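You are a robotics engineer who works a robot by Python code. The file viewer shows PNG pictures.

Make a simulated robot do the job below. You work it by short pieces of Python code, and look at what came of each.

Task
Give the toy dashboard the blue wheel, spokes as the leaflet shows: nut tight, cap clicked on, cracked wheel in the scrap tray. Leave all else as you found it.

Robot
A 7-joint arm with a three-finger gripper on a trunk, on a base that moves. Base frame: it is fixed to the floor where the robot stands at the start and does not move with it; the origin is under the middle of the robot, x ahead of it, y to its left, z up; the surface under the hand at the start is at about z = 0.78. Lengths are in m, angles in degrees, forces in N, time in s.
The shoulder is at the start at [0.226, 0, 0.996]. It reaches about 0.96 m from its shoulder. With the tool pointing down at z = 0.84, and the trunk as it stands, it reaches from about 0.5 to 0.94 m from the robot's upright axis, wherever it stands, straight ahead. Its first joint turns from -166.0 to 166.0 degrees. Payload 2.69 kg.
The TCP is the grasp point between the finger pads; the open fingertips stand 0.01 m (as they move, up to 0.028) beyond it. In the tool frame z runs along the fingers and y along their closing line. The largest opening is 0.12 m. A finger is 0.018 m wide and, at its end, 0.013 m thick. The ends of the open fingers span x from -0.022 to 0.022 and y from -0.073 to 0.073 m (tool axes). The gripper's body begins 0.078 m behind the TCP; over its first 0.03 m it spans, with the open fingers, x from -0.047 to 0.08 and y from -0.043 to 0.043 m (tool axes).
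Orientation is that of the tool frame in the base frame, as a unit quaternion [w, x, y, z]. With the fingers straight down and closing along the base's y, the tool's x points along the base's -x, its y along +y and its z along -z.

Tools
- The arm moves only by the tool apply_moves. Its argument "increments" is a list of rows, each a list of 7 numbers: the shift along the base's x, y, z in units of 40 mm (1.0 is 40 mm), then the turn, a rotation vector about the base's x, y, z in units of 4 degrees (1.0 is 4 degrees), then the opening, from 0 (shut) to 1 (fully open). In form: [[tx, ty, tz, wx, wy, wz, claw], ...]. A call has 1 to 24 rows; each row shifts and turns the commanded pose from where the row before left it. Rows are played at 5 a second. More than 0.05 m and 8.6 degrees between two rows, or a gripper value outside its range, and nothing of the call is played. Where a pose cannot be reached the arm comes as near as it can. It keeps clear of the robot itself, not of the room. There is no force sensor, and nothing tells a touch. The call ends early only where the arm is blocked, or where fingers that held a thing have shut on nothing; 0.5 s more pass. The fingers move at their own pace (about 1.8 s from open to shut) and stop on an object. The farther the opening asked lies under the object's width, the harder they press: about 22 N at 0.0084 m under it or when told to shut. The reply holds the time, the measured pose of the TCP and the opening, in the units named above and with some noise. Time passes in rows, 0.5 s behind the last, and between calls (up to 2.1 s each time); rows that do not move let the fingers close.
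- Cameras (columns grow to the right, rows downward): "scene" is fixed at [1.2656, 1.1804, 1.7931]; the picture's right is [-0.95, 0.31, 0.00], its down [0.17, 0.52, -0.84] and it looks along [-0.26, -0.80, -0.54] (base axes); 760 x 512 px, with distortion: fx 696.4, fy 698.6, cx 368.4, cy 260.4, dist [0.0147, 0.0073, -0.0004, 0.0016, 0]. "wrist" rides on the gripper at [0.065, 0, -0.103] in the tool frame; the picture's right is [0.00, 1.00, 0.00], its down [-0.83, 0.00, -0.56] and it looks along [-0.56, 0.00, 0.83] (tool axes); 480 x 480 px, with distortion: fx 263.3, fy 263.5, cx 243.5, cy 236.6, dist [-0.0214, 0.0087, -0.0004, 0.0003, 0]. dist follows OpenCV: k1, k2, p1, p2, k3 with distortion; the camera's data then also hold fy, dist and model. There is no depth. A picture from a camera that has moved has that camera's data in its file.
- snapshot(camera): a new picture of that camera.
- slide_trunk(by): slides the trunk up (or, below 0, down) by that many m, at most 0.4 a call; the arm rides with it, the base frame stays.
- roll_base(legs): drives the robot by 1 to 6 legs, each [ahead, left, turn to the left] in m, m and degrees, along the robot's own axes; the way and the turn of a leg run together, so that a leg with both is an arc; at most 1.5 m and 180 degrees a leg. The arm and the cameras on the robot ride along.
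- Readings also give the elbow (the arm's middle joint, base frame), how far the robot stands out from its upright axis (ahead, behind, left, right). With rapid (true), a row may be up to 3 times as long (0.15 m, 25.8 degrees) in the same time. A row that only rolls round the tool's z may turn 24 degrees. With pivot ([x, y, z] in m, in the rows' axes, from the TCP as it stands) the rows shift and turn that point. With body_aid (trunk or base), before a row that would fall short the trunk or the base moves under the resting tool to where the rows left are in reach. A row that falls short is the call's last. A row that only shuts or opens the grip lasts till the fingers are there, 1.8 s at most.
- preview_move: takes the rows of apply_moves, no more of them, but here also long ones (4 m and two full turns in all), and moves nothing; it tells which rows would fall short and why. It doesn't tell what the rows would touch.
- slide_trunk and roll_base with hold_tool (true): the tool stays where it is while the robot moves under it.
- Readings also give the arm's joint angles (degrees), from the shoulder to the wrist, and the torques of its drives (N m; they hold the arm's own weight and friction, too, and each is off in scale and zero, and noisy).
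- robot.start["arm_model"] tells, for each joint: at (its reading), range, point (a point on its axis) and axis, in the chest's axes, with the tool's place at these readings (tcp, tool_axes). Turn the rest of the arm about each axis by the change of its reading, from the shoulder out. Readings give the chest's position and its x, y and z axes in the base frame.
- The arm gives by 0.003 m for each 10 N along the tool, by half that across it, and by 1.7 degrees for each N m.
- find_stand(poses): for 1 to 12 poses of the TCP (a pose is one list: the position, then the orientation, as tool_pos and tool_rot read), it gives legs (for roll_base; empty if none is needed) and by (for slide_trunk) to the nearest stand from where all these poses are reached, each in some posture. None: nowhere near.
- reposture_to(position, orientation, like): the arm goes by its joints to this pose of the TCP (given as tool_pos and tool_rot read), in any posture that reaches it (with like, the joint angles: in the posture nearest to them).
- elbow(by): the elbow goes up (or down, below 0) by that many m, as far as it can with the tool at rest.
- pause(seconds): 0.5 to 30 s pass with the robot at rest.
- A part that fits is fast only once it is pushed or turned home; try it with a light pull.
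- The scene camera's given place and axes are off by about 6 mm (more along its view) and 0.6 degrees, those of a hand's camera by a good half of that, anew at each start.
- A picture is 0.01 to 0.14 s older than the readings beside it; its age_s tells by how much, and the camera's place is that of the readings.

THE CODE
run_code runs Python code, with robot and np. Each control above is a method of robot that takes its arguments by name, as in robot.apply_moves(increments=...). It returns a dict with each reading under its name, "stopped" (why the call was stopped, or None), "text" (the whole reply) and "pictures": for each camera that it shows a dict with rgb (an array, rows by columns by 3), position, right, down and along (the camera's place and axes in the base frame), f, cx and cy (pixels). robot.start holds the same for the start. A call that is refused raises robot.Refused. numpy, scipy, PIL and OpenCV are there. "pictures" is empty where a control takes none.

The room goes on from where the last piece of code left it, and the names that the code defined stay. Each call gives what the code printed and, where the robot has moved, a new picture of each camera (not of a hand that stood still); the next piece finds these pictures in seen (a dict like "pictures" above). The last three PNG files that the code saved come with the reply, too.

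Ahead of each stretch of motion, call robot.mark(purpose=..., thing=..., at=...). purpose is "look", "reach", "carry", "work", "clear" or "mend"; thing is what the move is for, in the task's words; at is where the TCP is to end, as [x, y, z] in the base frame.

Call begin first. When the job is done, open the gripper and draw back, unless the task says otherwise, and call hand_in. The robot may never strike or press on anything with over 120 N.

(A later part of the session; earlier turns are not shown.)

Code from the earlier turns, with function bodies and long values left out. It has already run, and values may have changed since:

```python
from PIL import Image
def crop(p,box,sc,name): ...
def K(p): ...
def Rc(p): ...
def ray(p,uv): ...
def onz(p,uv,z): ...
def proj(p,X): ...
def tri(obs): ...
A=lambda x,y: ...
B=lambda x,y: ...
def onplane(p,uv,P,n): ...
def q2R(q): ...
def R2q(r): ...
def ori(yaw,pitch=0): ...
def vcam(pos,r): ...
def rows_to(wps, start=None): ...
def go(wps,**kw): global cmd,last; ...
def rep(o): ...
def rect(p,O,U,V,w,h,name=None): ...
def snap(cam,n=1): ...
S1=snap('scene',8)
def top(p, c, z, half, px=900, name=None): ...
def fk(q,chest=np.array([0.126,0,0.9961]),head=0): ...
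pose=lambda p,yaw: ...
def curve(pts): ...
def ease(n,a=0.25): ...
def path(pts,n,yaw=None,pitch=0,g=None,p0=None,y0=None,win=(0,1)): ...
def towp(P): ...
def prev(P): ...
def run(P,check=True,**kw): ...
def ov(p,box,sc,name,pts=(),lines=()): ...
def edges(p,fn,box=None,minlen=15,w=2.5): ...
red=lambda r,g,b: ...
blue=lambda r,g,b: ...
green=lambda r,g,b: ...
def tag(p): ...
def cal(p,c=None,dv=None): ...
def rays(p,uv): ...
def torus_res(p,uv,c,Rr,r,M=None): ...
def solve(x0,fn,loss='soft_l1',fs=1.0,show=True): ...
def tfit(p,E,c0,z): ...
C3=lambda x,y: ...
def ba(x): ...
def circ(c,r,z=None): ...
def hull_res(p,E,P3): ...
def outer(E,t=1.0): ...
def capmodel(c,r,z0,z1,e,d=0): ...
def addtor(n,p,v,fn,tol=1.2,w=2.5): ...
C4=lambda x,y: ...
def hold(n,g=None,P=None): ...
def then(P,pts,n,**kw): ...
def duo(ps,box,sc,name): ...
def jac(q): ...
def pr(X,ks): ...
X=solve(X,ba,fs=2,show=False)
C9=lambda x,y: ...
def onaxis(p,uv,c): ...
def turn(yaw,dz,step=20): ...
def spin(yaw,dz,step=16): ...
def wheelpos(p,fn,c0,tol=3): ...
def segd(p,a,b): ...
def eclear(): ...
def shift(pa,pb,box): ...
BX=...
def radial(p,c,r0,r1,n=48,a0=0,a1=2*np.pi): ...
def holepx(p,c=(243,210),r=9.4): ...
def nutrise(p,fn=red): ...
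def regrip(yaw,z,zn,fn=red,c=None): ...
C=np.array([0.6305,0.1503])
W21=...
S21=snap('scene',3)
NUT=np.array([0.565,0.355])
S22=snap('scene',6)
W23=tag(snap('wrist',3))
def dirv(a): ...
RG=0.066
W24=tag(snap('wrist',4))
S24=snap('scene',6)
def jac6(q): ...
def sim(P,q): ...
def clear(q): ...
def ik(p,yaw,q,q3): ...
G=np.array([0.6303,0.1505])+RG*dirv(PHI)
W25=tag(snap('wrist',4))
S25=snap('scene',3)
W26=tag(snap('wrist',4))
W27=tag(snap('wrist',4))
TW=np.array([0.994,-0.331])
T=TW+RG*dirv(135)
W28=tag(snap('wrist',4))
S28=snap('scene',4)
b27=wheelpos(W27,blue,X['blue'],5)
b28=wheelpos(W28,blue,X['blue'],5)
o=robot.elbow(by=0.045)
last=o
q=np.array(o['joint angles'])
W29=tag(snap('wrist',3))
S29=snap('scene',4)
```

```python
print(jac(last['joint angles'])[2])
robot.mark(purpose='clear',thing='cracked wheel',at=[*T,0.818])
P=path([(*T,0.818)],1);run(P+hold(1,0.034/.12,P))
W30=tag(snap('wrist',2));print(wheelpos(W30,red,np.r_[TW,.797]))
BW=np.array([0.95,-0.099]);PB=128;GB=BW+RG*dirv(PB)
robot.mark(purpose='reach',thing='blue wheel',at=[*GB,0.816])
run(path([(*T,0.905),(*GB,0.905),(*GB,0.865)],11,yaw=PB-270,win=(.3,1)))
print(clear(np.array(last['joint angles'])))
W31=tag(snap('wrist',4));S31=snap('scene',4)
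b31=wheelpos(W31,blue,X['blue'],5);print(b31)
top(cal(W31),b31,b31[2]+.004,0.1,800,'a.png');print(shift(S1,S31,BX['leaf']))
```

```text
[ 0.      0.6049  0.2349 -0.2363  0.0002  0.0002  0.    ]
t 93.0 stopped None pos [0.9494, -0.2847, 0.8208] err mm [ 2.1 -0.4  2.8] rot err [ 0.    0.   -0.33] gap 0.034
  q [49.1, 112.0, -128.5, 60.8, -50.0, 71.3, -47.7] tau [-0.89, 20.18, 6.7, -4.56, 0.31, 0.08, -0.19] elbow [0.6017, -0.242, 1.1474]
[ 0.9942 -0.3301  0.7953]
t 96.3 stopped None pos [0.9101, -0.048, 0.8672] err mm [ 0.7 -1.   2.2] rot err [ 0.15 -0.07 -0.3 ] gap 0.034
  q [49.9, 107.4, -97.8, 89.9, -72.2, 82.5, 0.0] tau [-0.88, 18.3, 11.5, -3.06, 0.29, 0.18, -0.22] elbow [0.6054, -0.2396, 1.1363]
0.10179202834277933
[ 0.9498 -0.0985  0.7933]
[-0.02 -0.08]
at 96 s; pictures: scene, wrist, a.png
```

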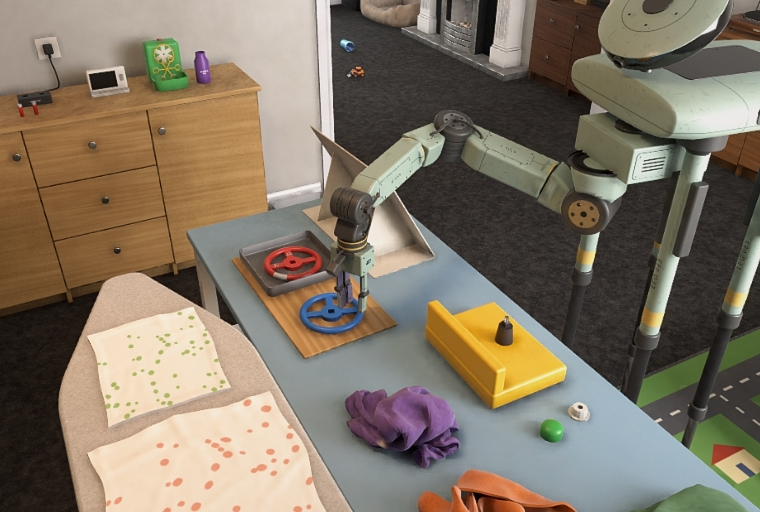

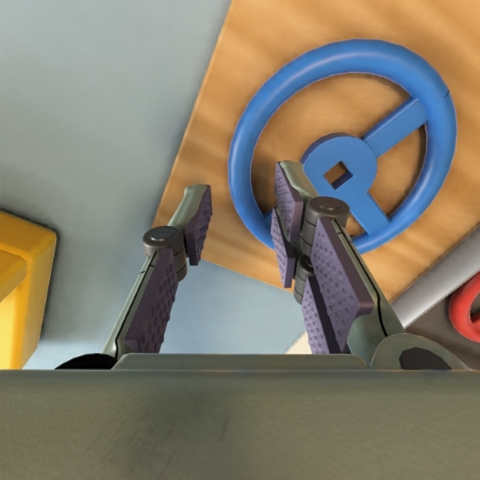

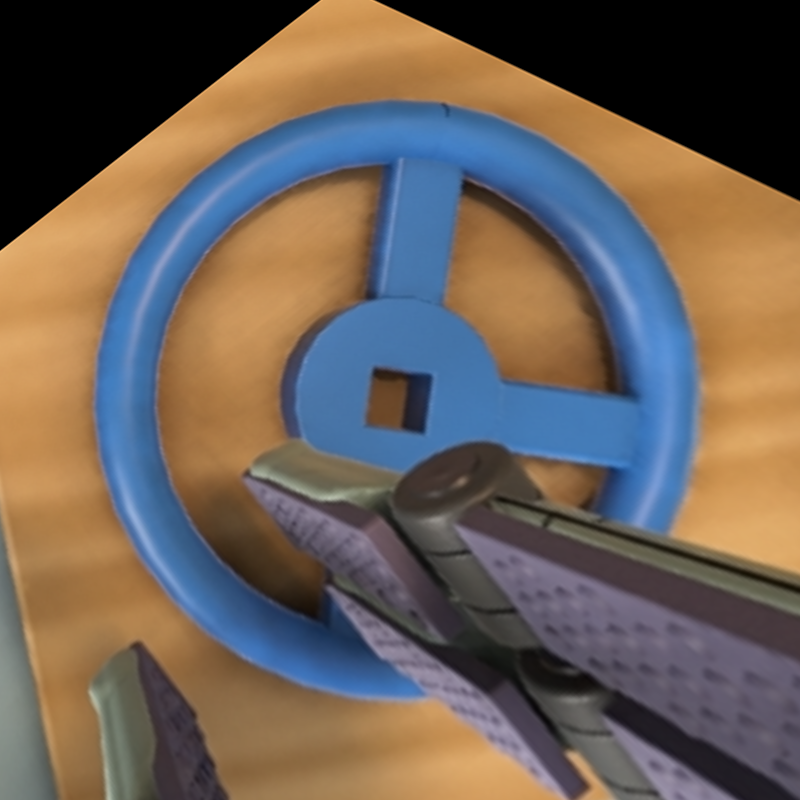

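```python
BW=b31[:2];PB=127.2;GB=BW+RG*dirv(PB)
robot.mark(purpose='reach',thing='blue wheel',at=[*GB,0.8152])
P=path([(*GB,0.8152)],5,yaw=PB-270);run(P+hold(1,0,P));print(clear(np.array(last['joint angles'])))
W32=tag(snap('wrist',4));print(wheelpos(W32,blue,b31))
duo([W25,W32],(200,20,480,320),2.3,'a.png')
```

```text
t 98.3 stopped None pos [0.9098, -0.0469, 0.8161] err mm [-0.1 -1.   0.9] rot err [ 0.18  0.18 -0.  ] gap 0.02
  q [49.0, 103.8, -101.5, 90.6, -75.8, 78.7, 1.6] tau [-1.08, 17.24, 10.76, -2.04, 0.41, 0.05, -0.2] elbow [0.6156, -0.2437, 1.1144]
0.0728583582866344
[ 0.9498 -0.0983  0.7937]
at 98 s; pictures: scene, wrist, a.png
```

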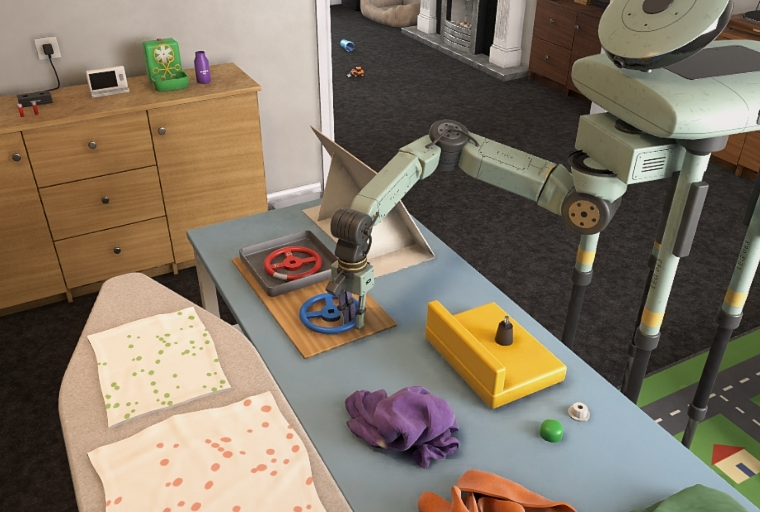

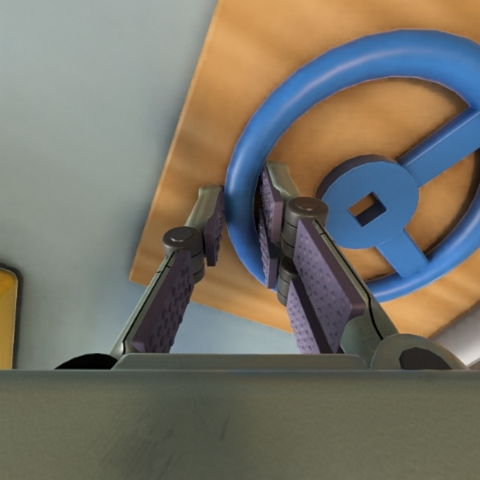

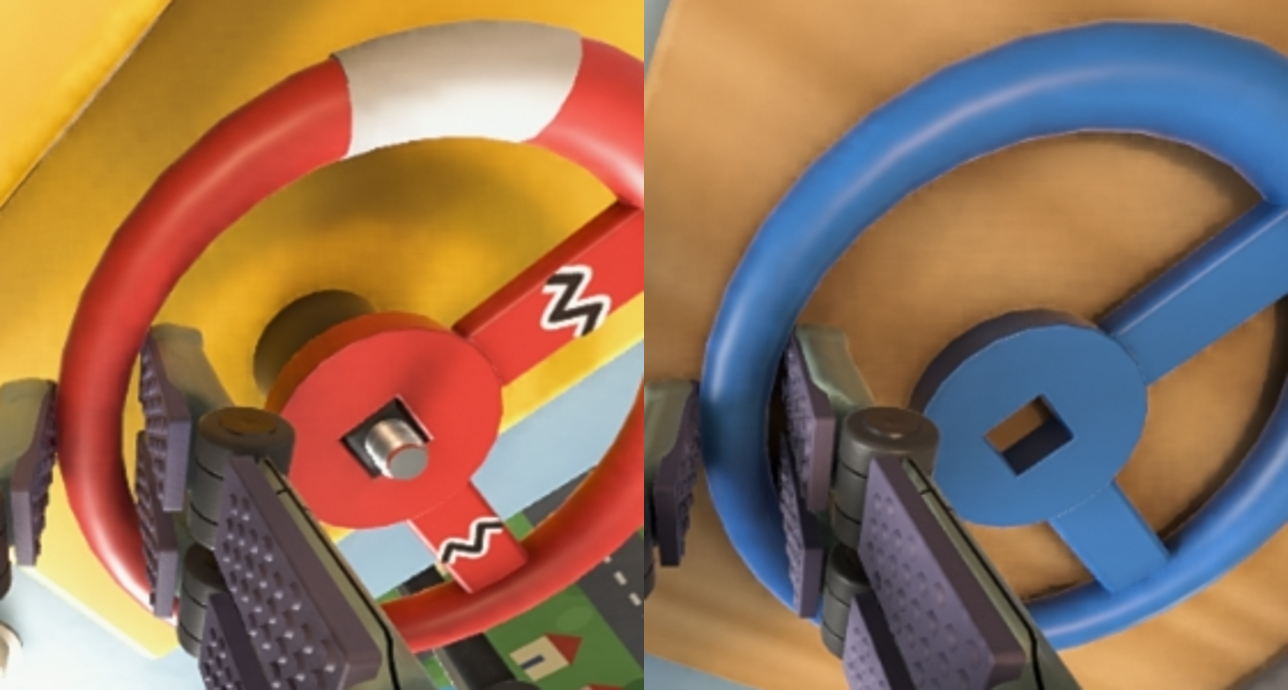

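```python
robot.mark(purpose='carry',thing='blue wheel',at=[*G,0.8925])
run(path([(*GB,0.96),(0.80,0.08,0.97),(*G,0.965),(*G,0.93)],16,yaw=-216,win=(.15,.95)))
W33=tag(snap('wrist',4));S33=snap('scene',3)
print(wheelpos(W33,blue,X['red']+[0,0,.0375]),wheelpos(W26,red,X['red']+[0,0,.0375]))
for b in [(295,125,335,158),(70,170,130,225),(105,228,155,278),(180,0,280,60)]: print(shift(W26,W33,b))
duo([W26,W33],(290,120,440,290),4.3,'a.png')
Image.fromarray(np.hstack([top(cal(p),(0.6301,0.1507),0.9135,0.065,650) for p in (W26,W33)])).save('b.png')
```

```text
t 102.0 stopped None pos [0.6704, 0.2037, 0.9313] err mm [ 1.3 -0.2  1.3] rot err [ 0.11 -0.4  -0.25] gap 0.02
  q [33.6, 109.0, -77.2, 125.2, -67.6, 88.9, 129.6] tau [-0.49, 12.98, 10.58, -3.65, 0.35, 0.28, -0.3] elbow [0.6598, -0.1602, 1.1619]
[0.6305 0.1504 0.9089] [0.6301 0.1507 0.9089]
[-0.25  2.35]
[1.74 0.92]
[0.46 0.86]
[-1.37  6.64]
at 102 s; pictures: scene, wrist, a.png, b.png
```

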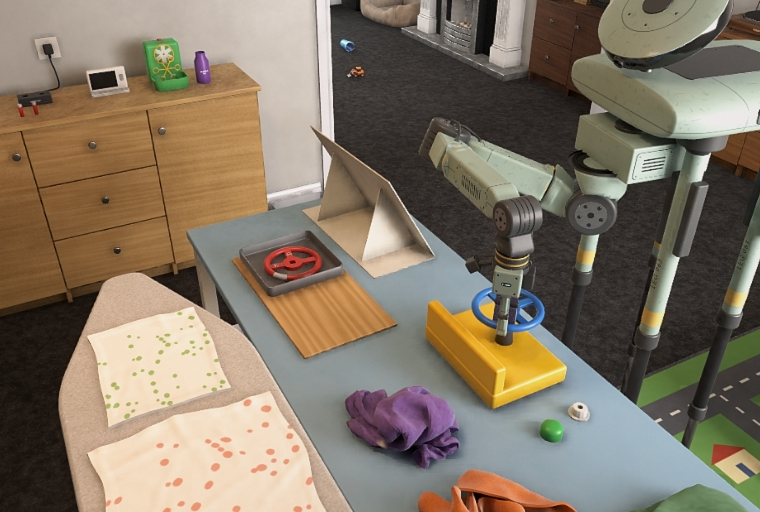

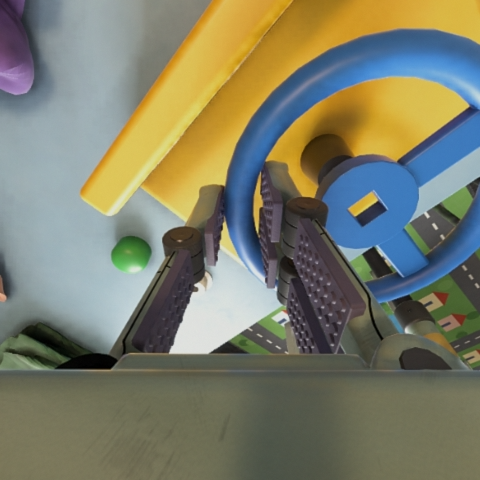

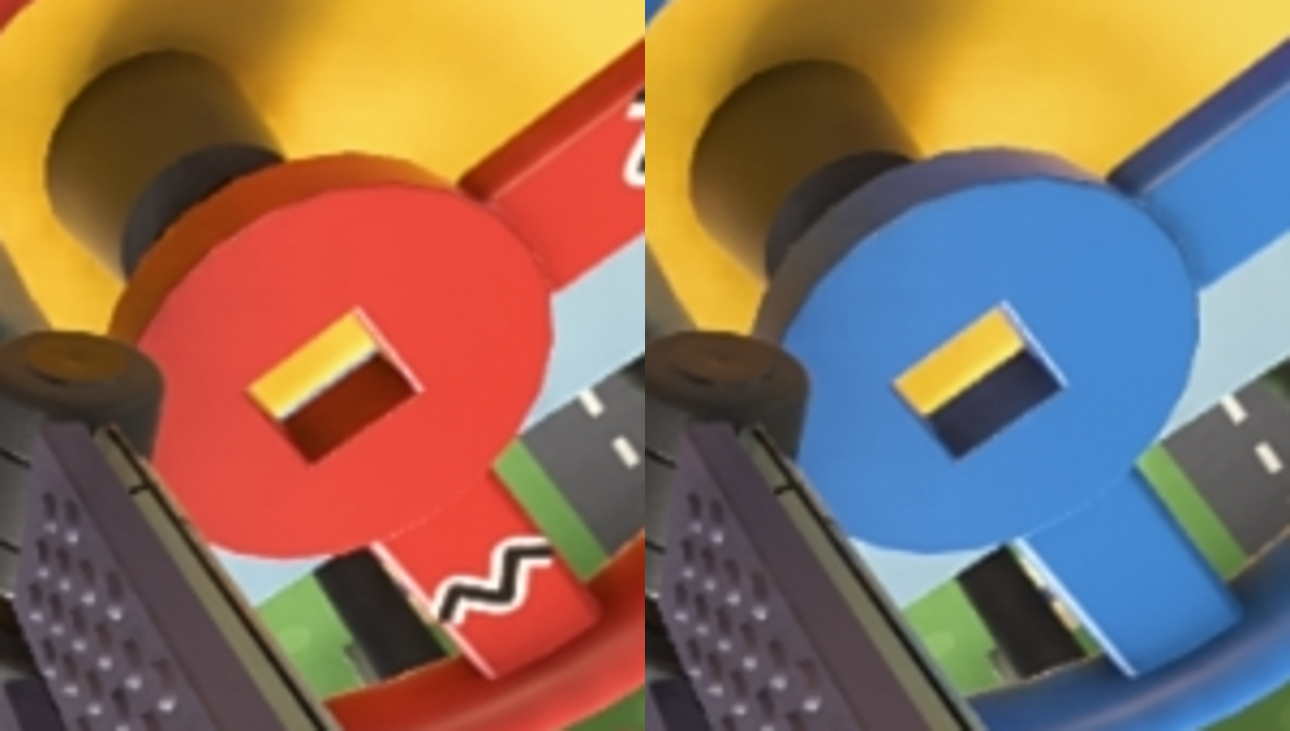

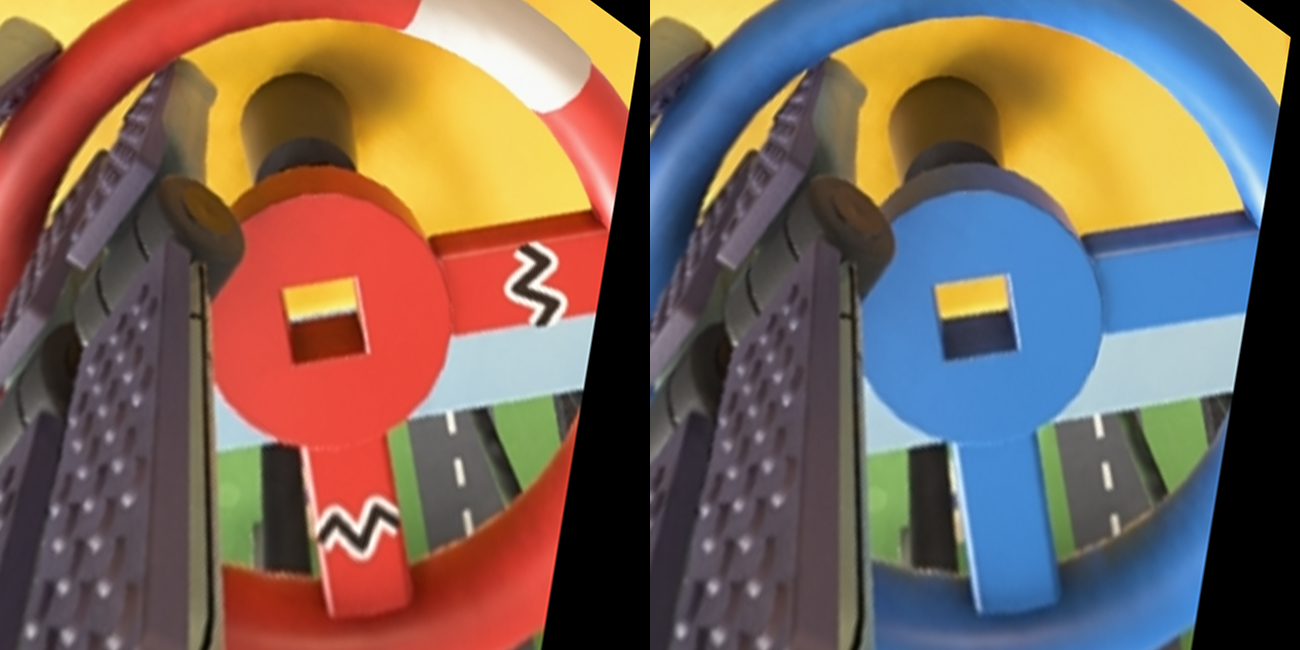

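```python
G2=G+[-0.0012,0.0005]
run(path([(*G2,0.9065)],4))
W34=tag(snap('wrist',4))
Image.fromarray(np.hstack([top(cal(p),(0.6301,0.1507),0.886,0.02,600) for p in (W25,W34)])).save('a.png')
Image.fromarray(np.hstack([top(cal(W25),(0.6301,0.1507),0.876,0.02,600),top(cal(W34),(0.6301,0.1507),0.890,0.02,600)])).save('b.png')
Image.fromarray(np.hstack([top(cal(p),(0.6301,0.1507),0.815,0.03,400) for p in (W24,W25,W34)])).save('c.png')
```

```text
t 103.0 stopped None pos [0.6681, 0.2032, 0.9074] err mm [ 0.2 -1.2  0.9] rot err [ 0.11 -0.4  -0.11] gap 0.02
  q [33.3, 107.9, -80.3, 126.6, -70.3, 86.8, 130.4] tau [-0.9, 12.47, 10.33, -2.84, 0.24, 0.04, -0.15] elbow [0.662, -0.1569, 1.1483]
at 103 s; pictures: scene, wrist, a.png, b.png, c.png
```

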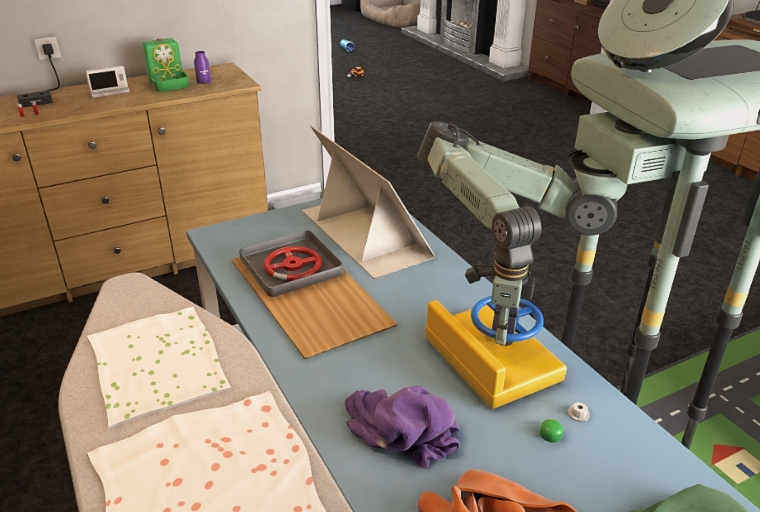

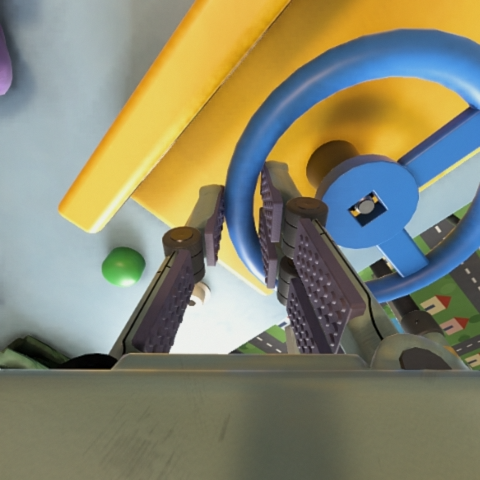

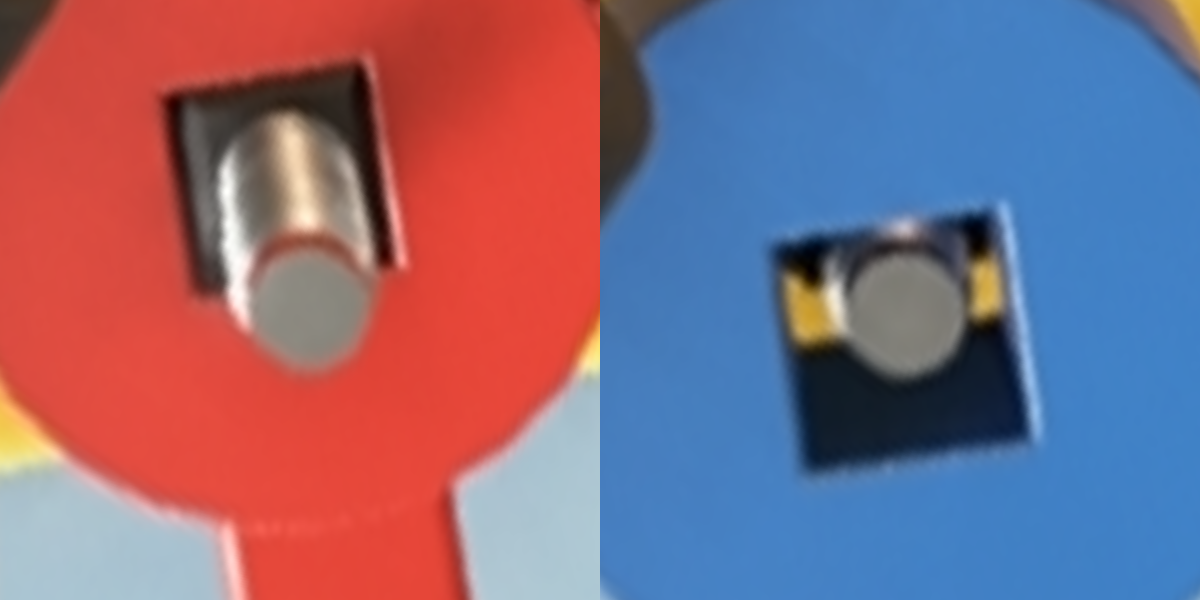

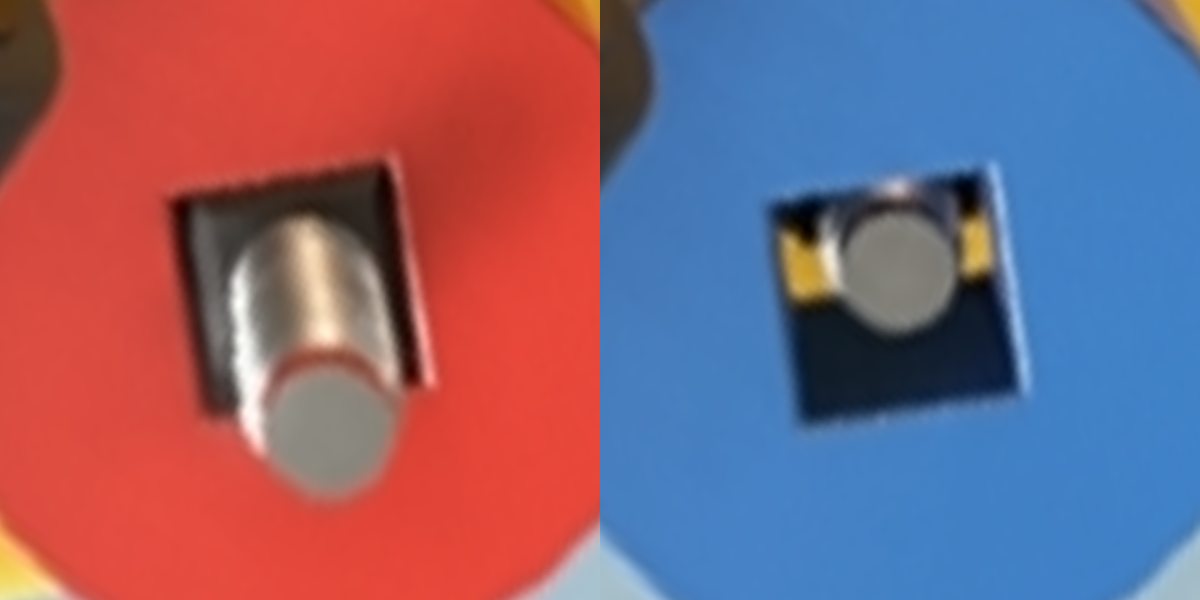

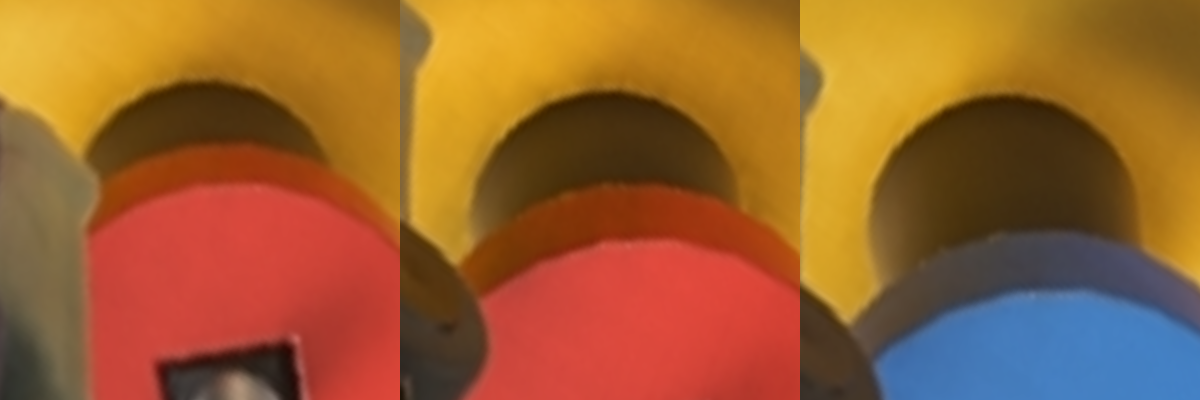

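```python
robot.mark(purpose='carry',thing='blue wheel',at=[*G2,0.8912])
run(path([(*G2,0.8912)],5))
W35=tag(snap('wrist',4));S35=snap('scene',3)
print(wheelpos(W35,blue,X['red']))
duo([W25,W35],(290,120,440,290),4.3,'a.png');duo([S25,S35],(420,250,580,415),4,'b.png')
```

```text
t 104.2 stopped None pos [0.6687, 0.2041, 0.8924] err mm [ 0.8 -0.3  1.2] rot err [ 0.15 -0.29 -0.11] gap 0.02
  q [33.0, 107.1, -82.3, 127.2, -72.1, 85.6, 130.8] tau [-0.8, 12.36, 9.78, -2.61, 0.31, 0.17, -0.22] elbow [0.6642, -0.1596, 1.1482]
[0.6293 0.1509 0.8702]
at 104 s; pictures: scene, wrist, a.png, b.png
```

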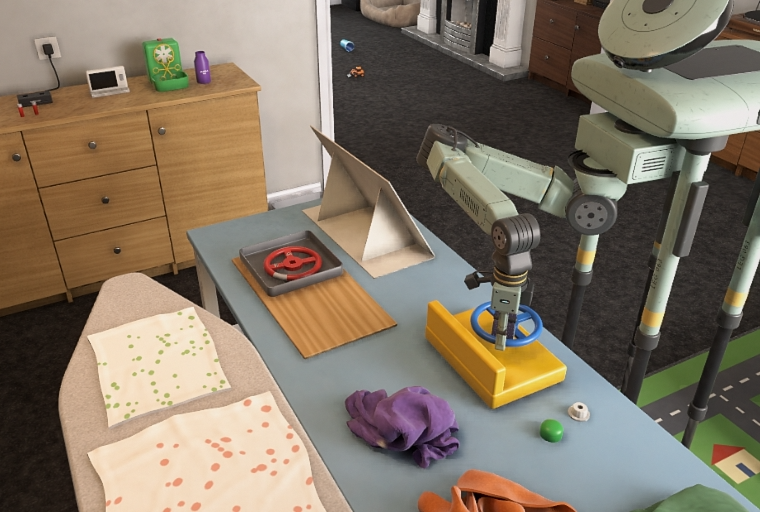

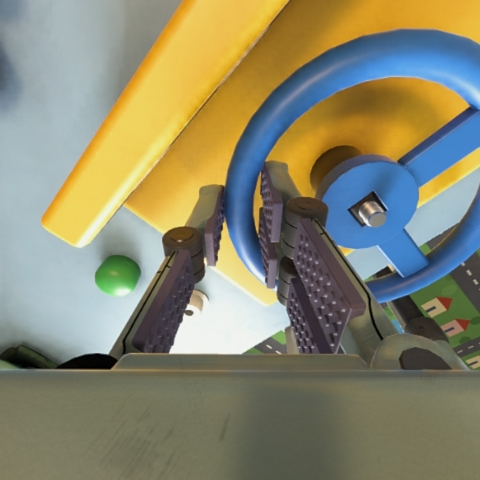

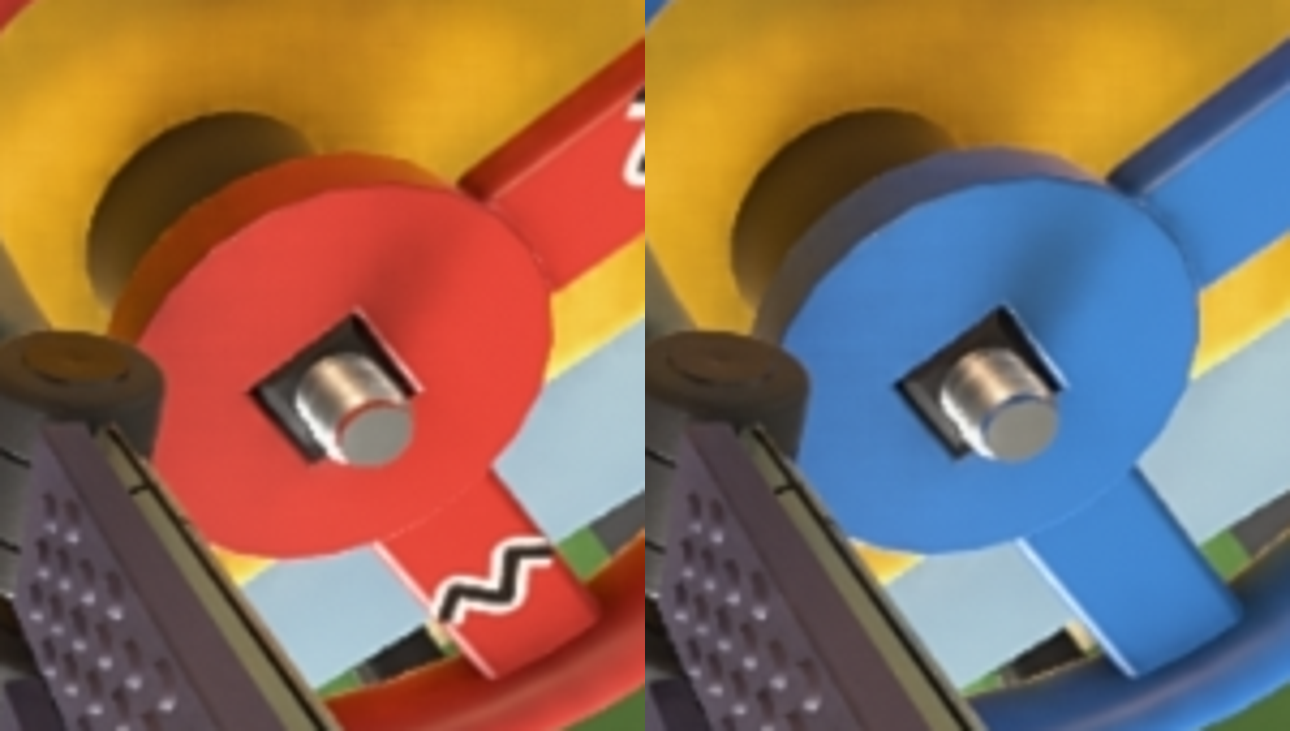

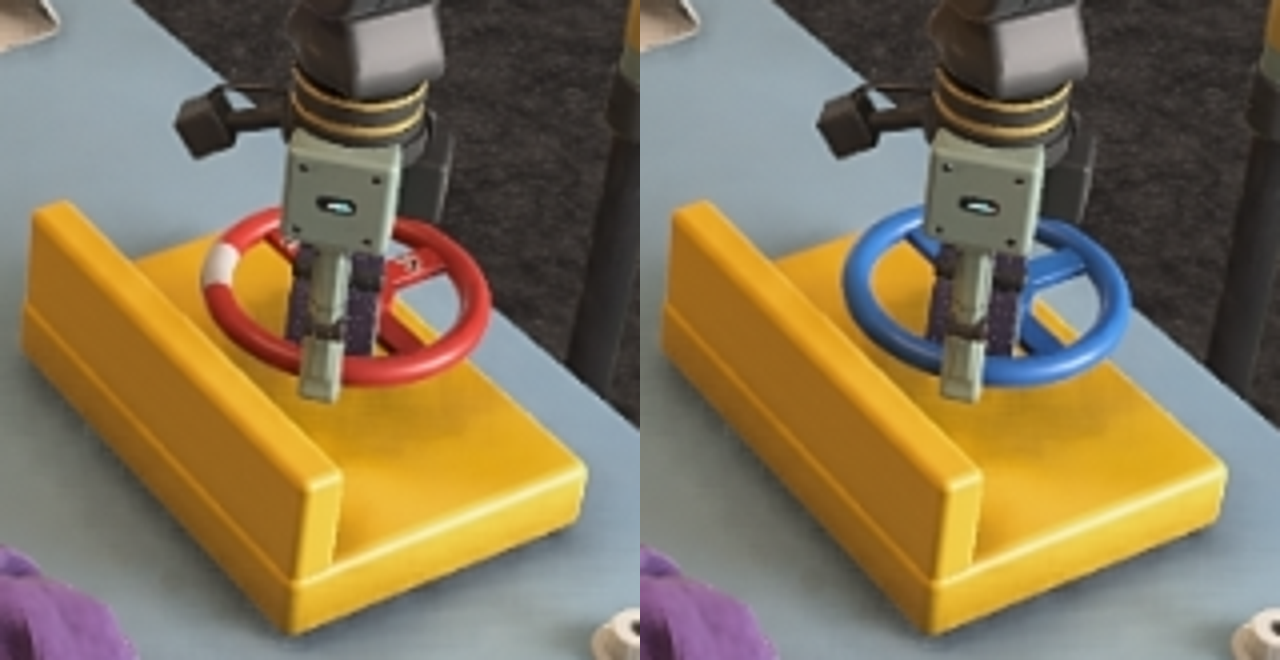

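```python
print(shift(S24,S35,(565,398,594,426)))
robot.mark(purpose='clear',thing='blue wheel',at=[*G2,0.8912])
run(hold(1,0.037/.12))
W36=tag(snap('wrist',3));print(wheelpos(W36,blue,X['red']))
robot.mark(purpose='reach',thing='nut',at=[*NUT,0.812])
P=path([(*G2,0.955),(0.62,0.27,0.96),(*NUT,0.95),(*NUT,0.812)],24,yaw=-45,win=(.125,.96))
print([ (p.round(3).tolist(),round(y)) for p,y,t,g in P[:7]])
run(P)
W37=tag(snap('wrist',3));S37=snap('scene',4)
duo([W23,W37],(190,140,300,250),5,'a.png');duo([S22,S37],(465,290,550,355),7,'b.png')
```

```text
[0.01 0.02]
t 105.0 stopped None pos [0.6688, 0.2042, 0.8923] err mm [ 0.9 -0.2  1.1] rot err [-0.07 -0.22 -0.22] gap 0.037
  q [33.0, 107.1, -82.5, 127.2, -72.1, 85.6, 130.8] tau [-0.34, 12.36, 10.27, -2.64, 0.29, 0.05, -0.14] elbow [0.6642, -0.1596, 1.1482]
[0.629  0.1509 0.8712]
[([0.668, 0.204, 0.895], -216), ([0.668, 0.205, 0.902], -216), ([0.667, 0.205, 0.912], -216), ([0.666, 0.207, 0.924], -207), ([0.662, 0.212, 0.939], -199), ([0.655, 0.222, 0.951], -190), ([0.646, 0.235, 0.957], -182)]
t 110.1 stopped None pos [0.566, 0.355, 0.8136] err mm [1.  0.  1.6] rot err [-0.21  0.09 -0.28] gap 0.037
  q [1.3, 89.5, -87.7, 121.8, -89.0, 92.2, -14.1] tau [-0.43, 13.87, 11.42, 0.04, 0.15, 0.02, -0.12] elbow [0.7186, 0.0268, 1.0354]
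at 110 s; pictures: scene, wrist, a.png, b.png
```

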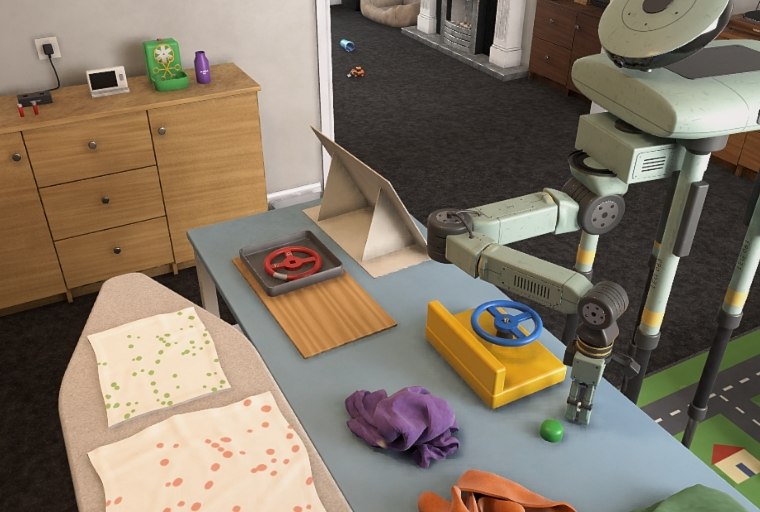

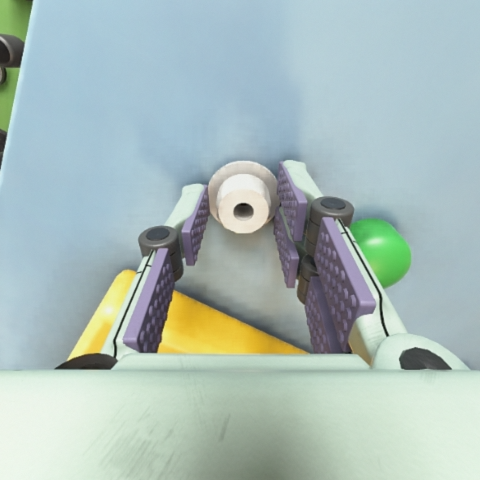

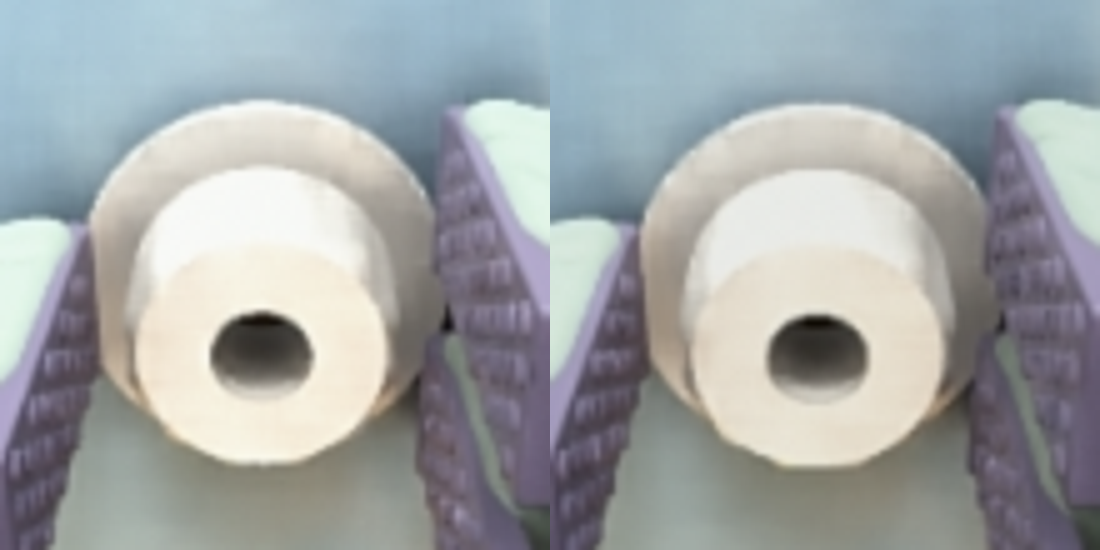

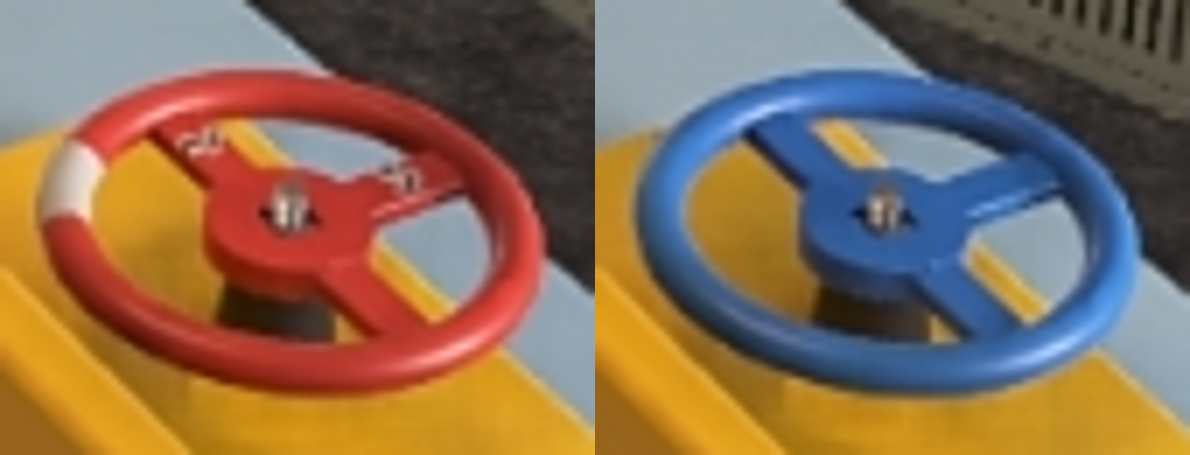

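```python
run(hold(1,0))
robot.mark(purpose='carry',thing='nut',at=[*C,0.9155])
C=np.array([0.6302,0.1505])
run(path([(*NUT,0.95),(0.61,0.23,0.962),(*C,0.96),(*C,0.926)],16,yaw=65,win=(.06,.95)));print(eclear())
W38=tag(snap('wrist',4));S38=snap('scene',4)
print(nutrise(W38,blue),nutrise(W21))
duo([W21,W38],(170,120,320,270),4.3,'a.png');duo([S21,S38],(465,280,550,355),7,'b.png')
```

```text
t 110.9 stopped None pos [0.5659, 0.355, 0.8136] err mm [0.9 0.  1.6] rot err [-0.06  0.15 -0.39] gap 0.0284
  q [1.2, 89.5, -87.7, 121.8, -89.0, 92.2, -14.0] tau [-0.15, 14.06, 11.13, -0.11, 0.23, 0.14, -0.18] elbow [0.7186, 0.0268, 1.0354]
t 114.5 stopped None pos [0.6309, 0.1503, 0.9274] err mm [ 0.7 -0.2  1.4] rot err [-0.1  -0.06 -0.48] gap 0.0284
  q [40.9, 99.2, -69.5, 135.6, -68.9, 97.4, -146.7] tau [0.06, 11.43, 9.44, -2.68, 0.28, 0.09, -0.16] elbow [0.6465, -0.2062, 1.1034]
0.13244900958676836
(array([241.8887, 211.5174]), array([0.6295, 0.1509, 0.8711]), np.float64(39.53681938832354)) (array([241.8954, 210.7227]), array([0.6301, 0.1507, 0.8707]), np.float64(30.34555634374869))
at 115 s; pictures: scene, wrist, a.png, b.png
```

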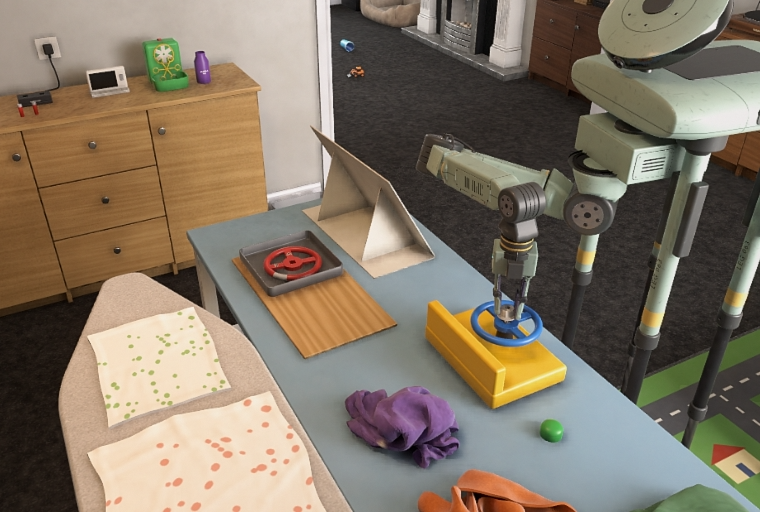

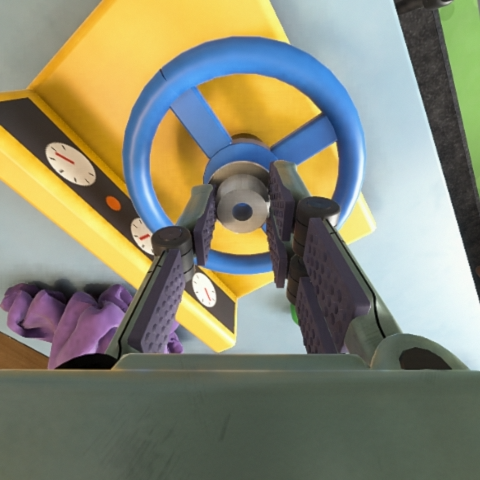

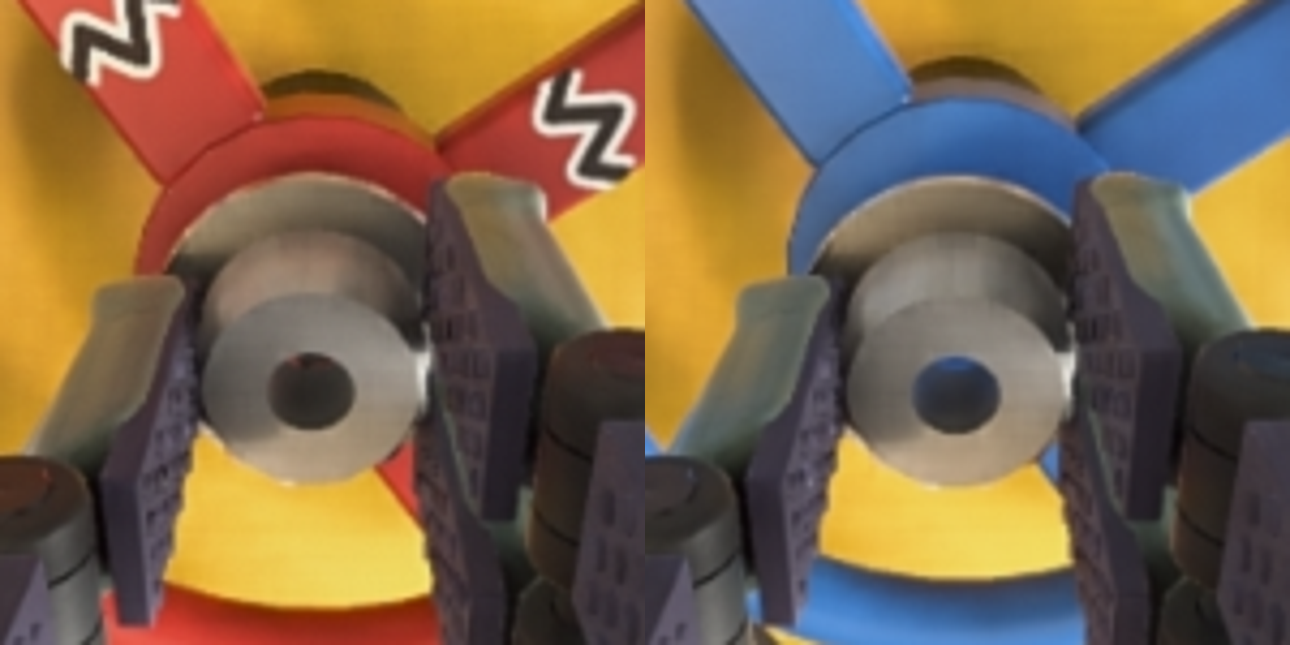

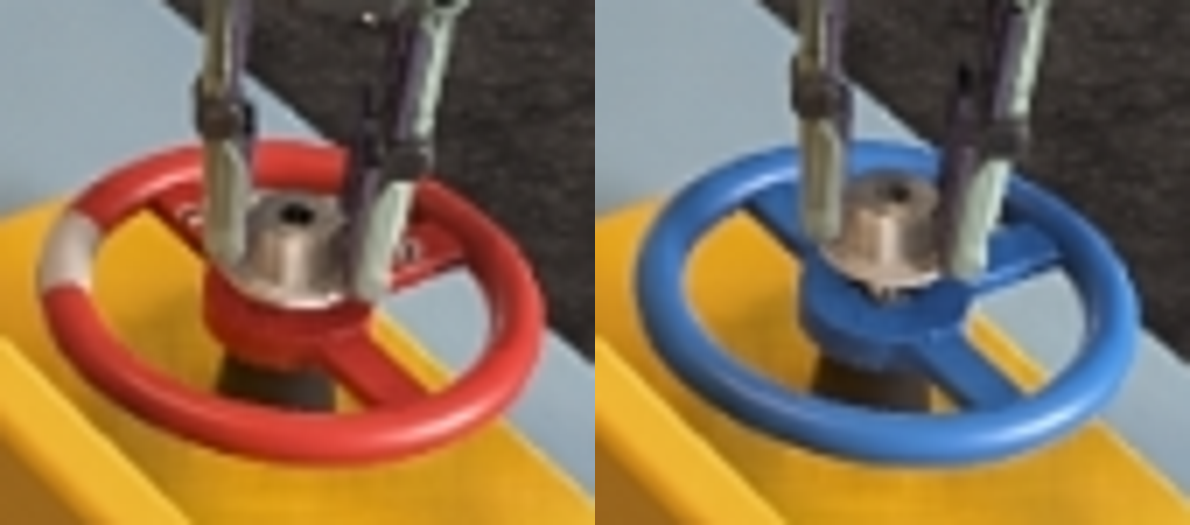

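```python
C=np.array([0.6299,0.1503])
run(path([(*C,0.9138)],5))
W39=tag(snap('wrist',3));nr=nutrise(W39,blue);print(nr)
if nr[2]<29.5:
    robot.mark(purpose='work',thing='nut',at=[*C,0.9125])
    spin(-250,-0.0013,18)
    W40=tag(snap('wrist',3));print(nutrise(W40,blue));S40=snap('scene',3)
    print([ (k,shift(S21,S40,b)) for k,b in BX.items() if k in('nearcorner','leaf')])
    duo([W39,W40],(170,120,320,270),4.3,'a.png')
```

```text
t 115.7 stopped None pos [0.629, 0.1491, 0.9154] err mm [-0.9 -1.2  1.6] rot err [ 0.    0.   -0.58] gap 0.0284
  q [40.9, 98.4, -71.1, 136.5, -70.5, 96.7, -146.3] tau [-1.41, 11.6, 8.32, -2.53, 0.03, -0.01, -0.12] elbow [0.6463, -0.2059, 1.0974]
(array([241.9554, 211.4981]), array([0.6301, 0.1509, 0.87  ]), np.float64(27.283301520237057))
t 119.7 stopped None pos [0.6311, 0.1503, 0.915] err mm [1.2 0.  2.5] rot err [-0.23 -0.12 -0.05] gap 0.0284
  q [45.3, 112.9, -76.3, 136.5, -64.6, 82.6, 162.5] tau [-0.28, 10.33, 7.25, -3.26, 0.02, -0.08, -0.2] elbow [0.6128, -0.2077, 1.1834]
(array([241.8877, 211.5187]), array([0.6299, 0.1511, 0.8698]), np.float64(25.975649179146632))
[('nearcorner', array([0.01, 0.01], dtype=float32)), ('leaf', array([ 0.  , -0.01], dtype=float32))]
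at 120 s; pictures: scene, wrist, a.png
```

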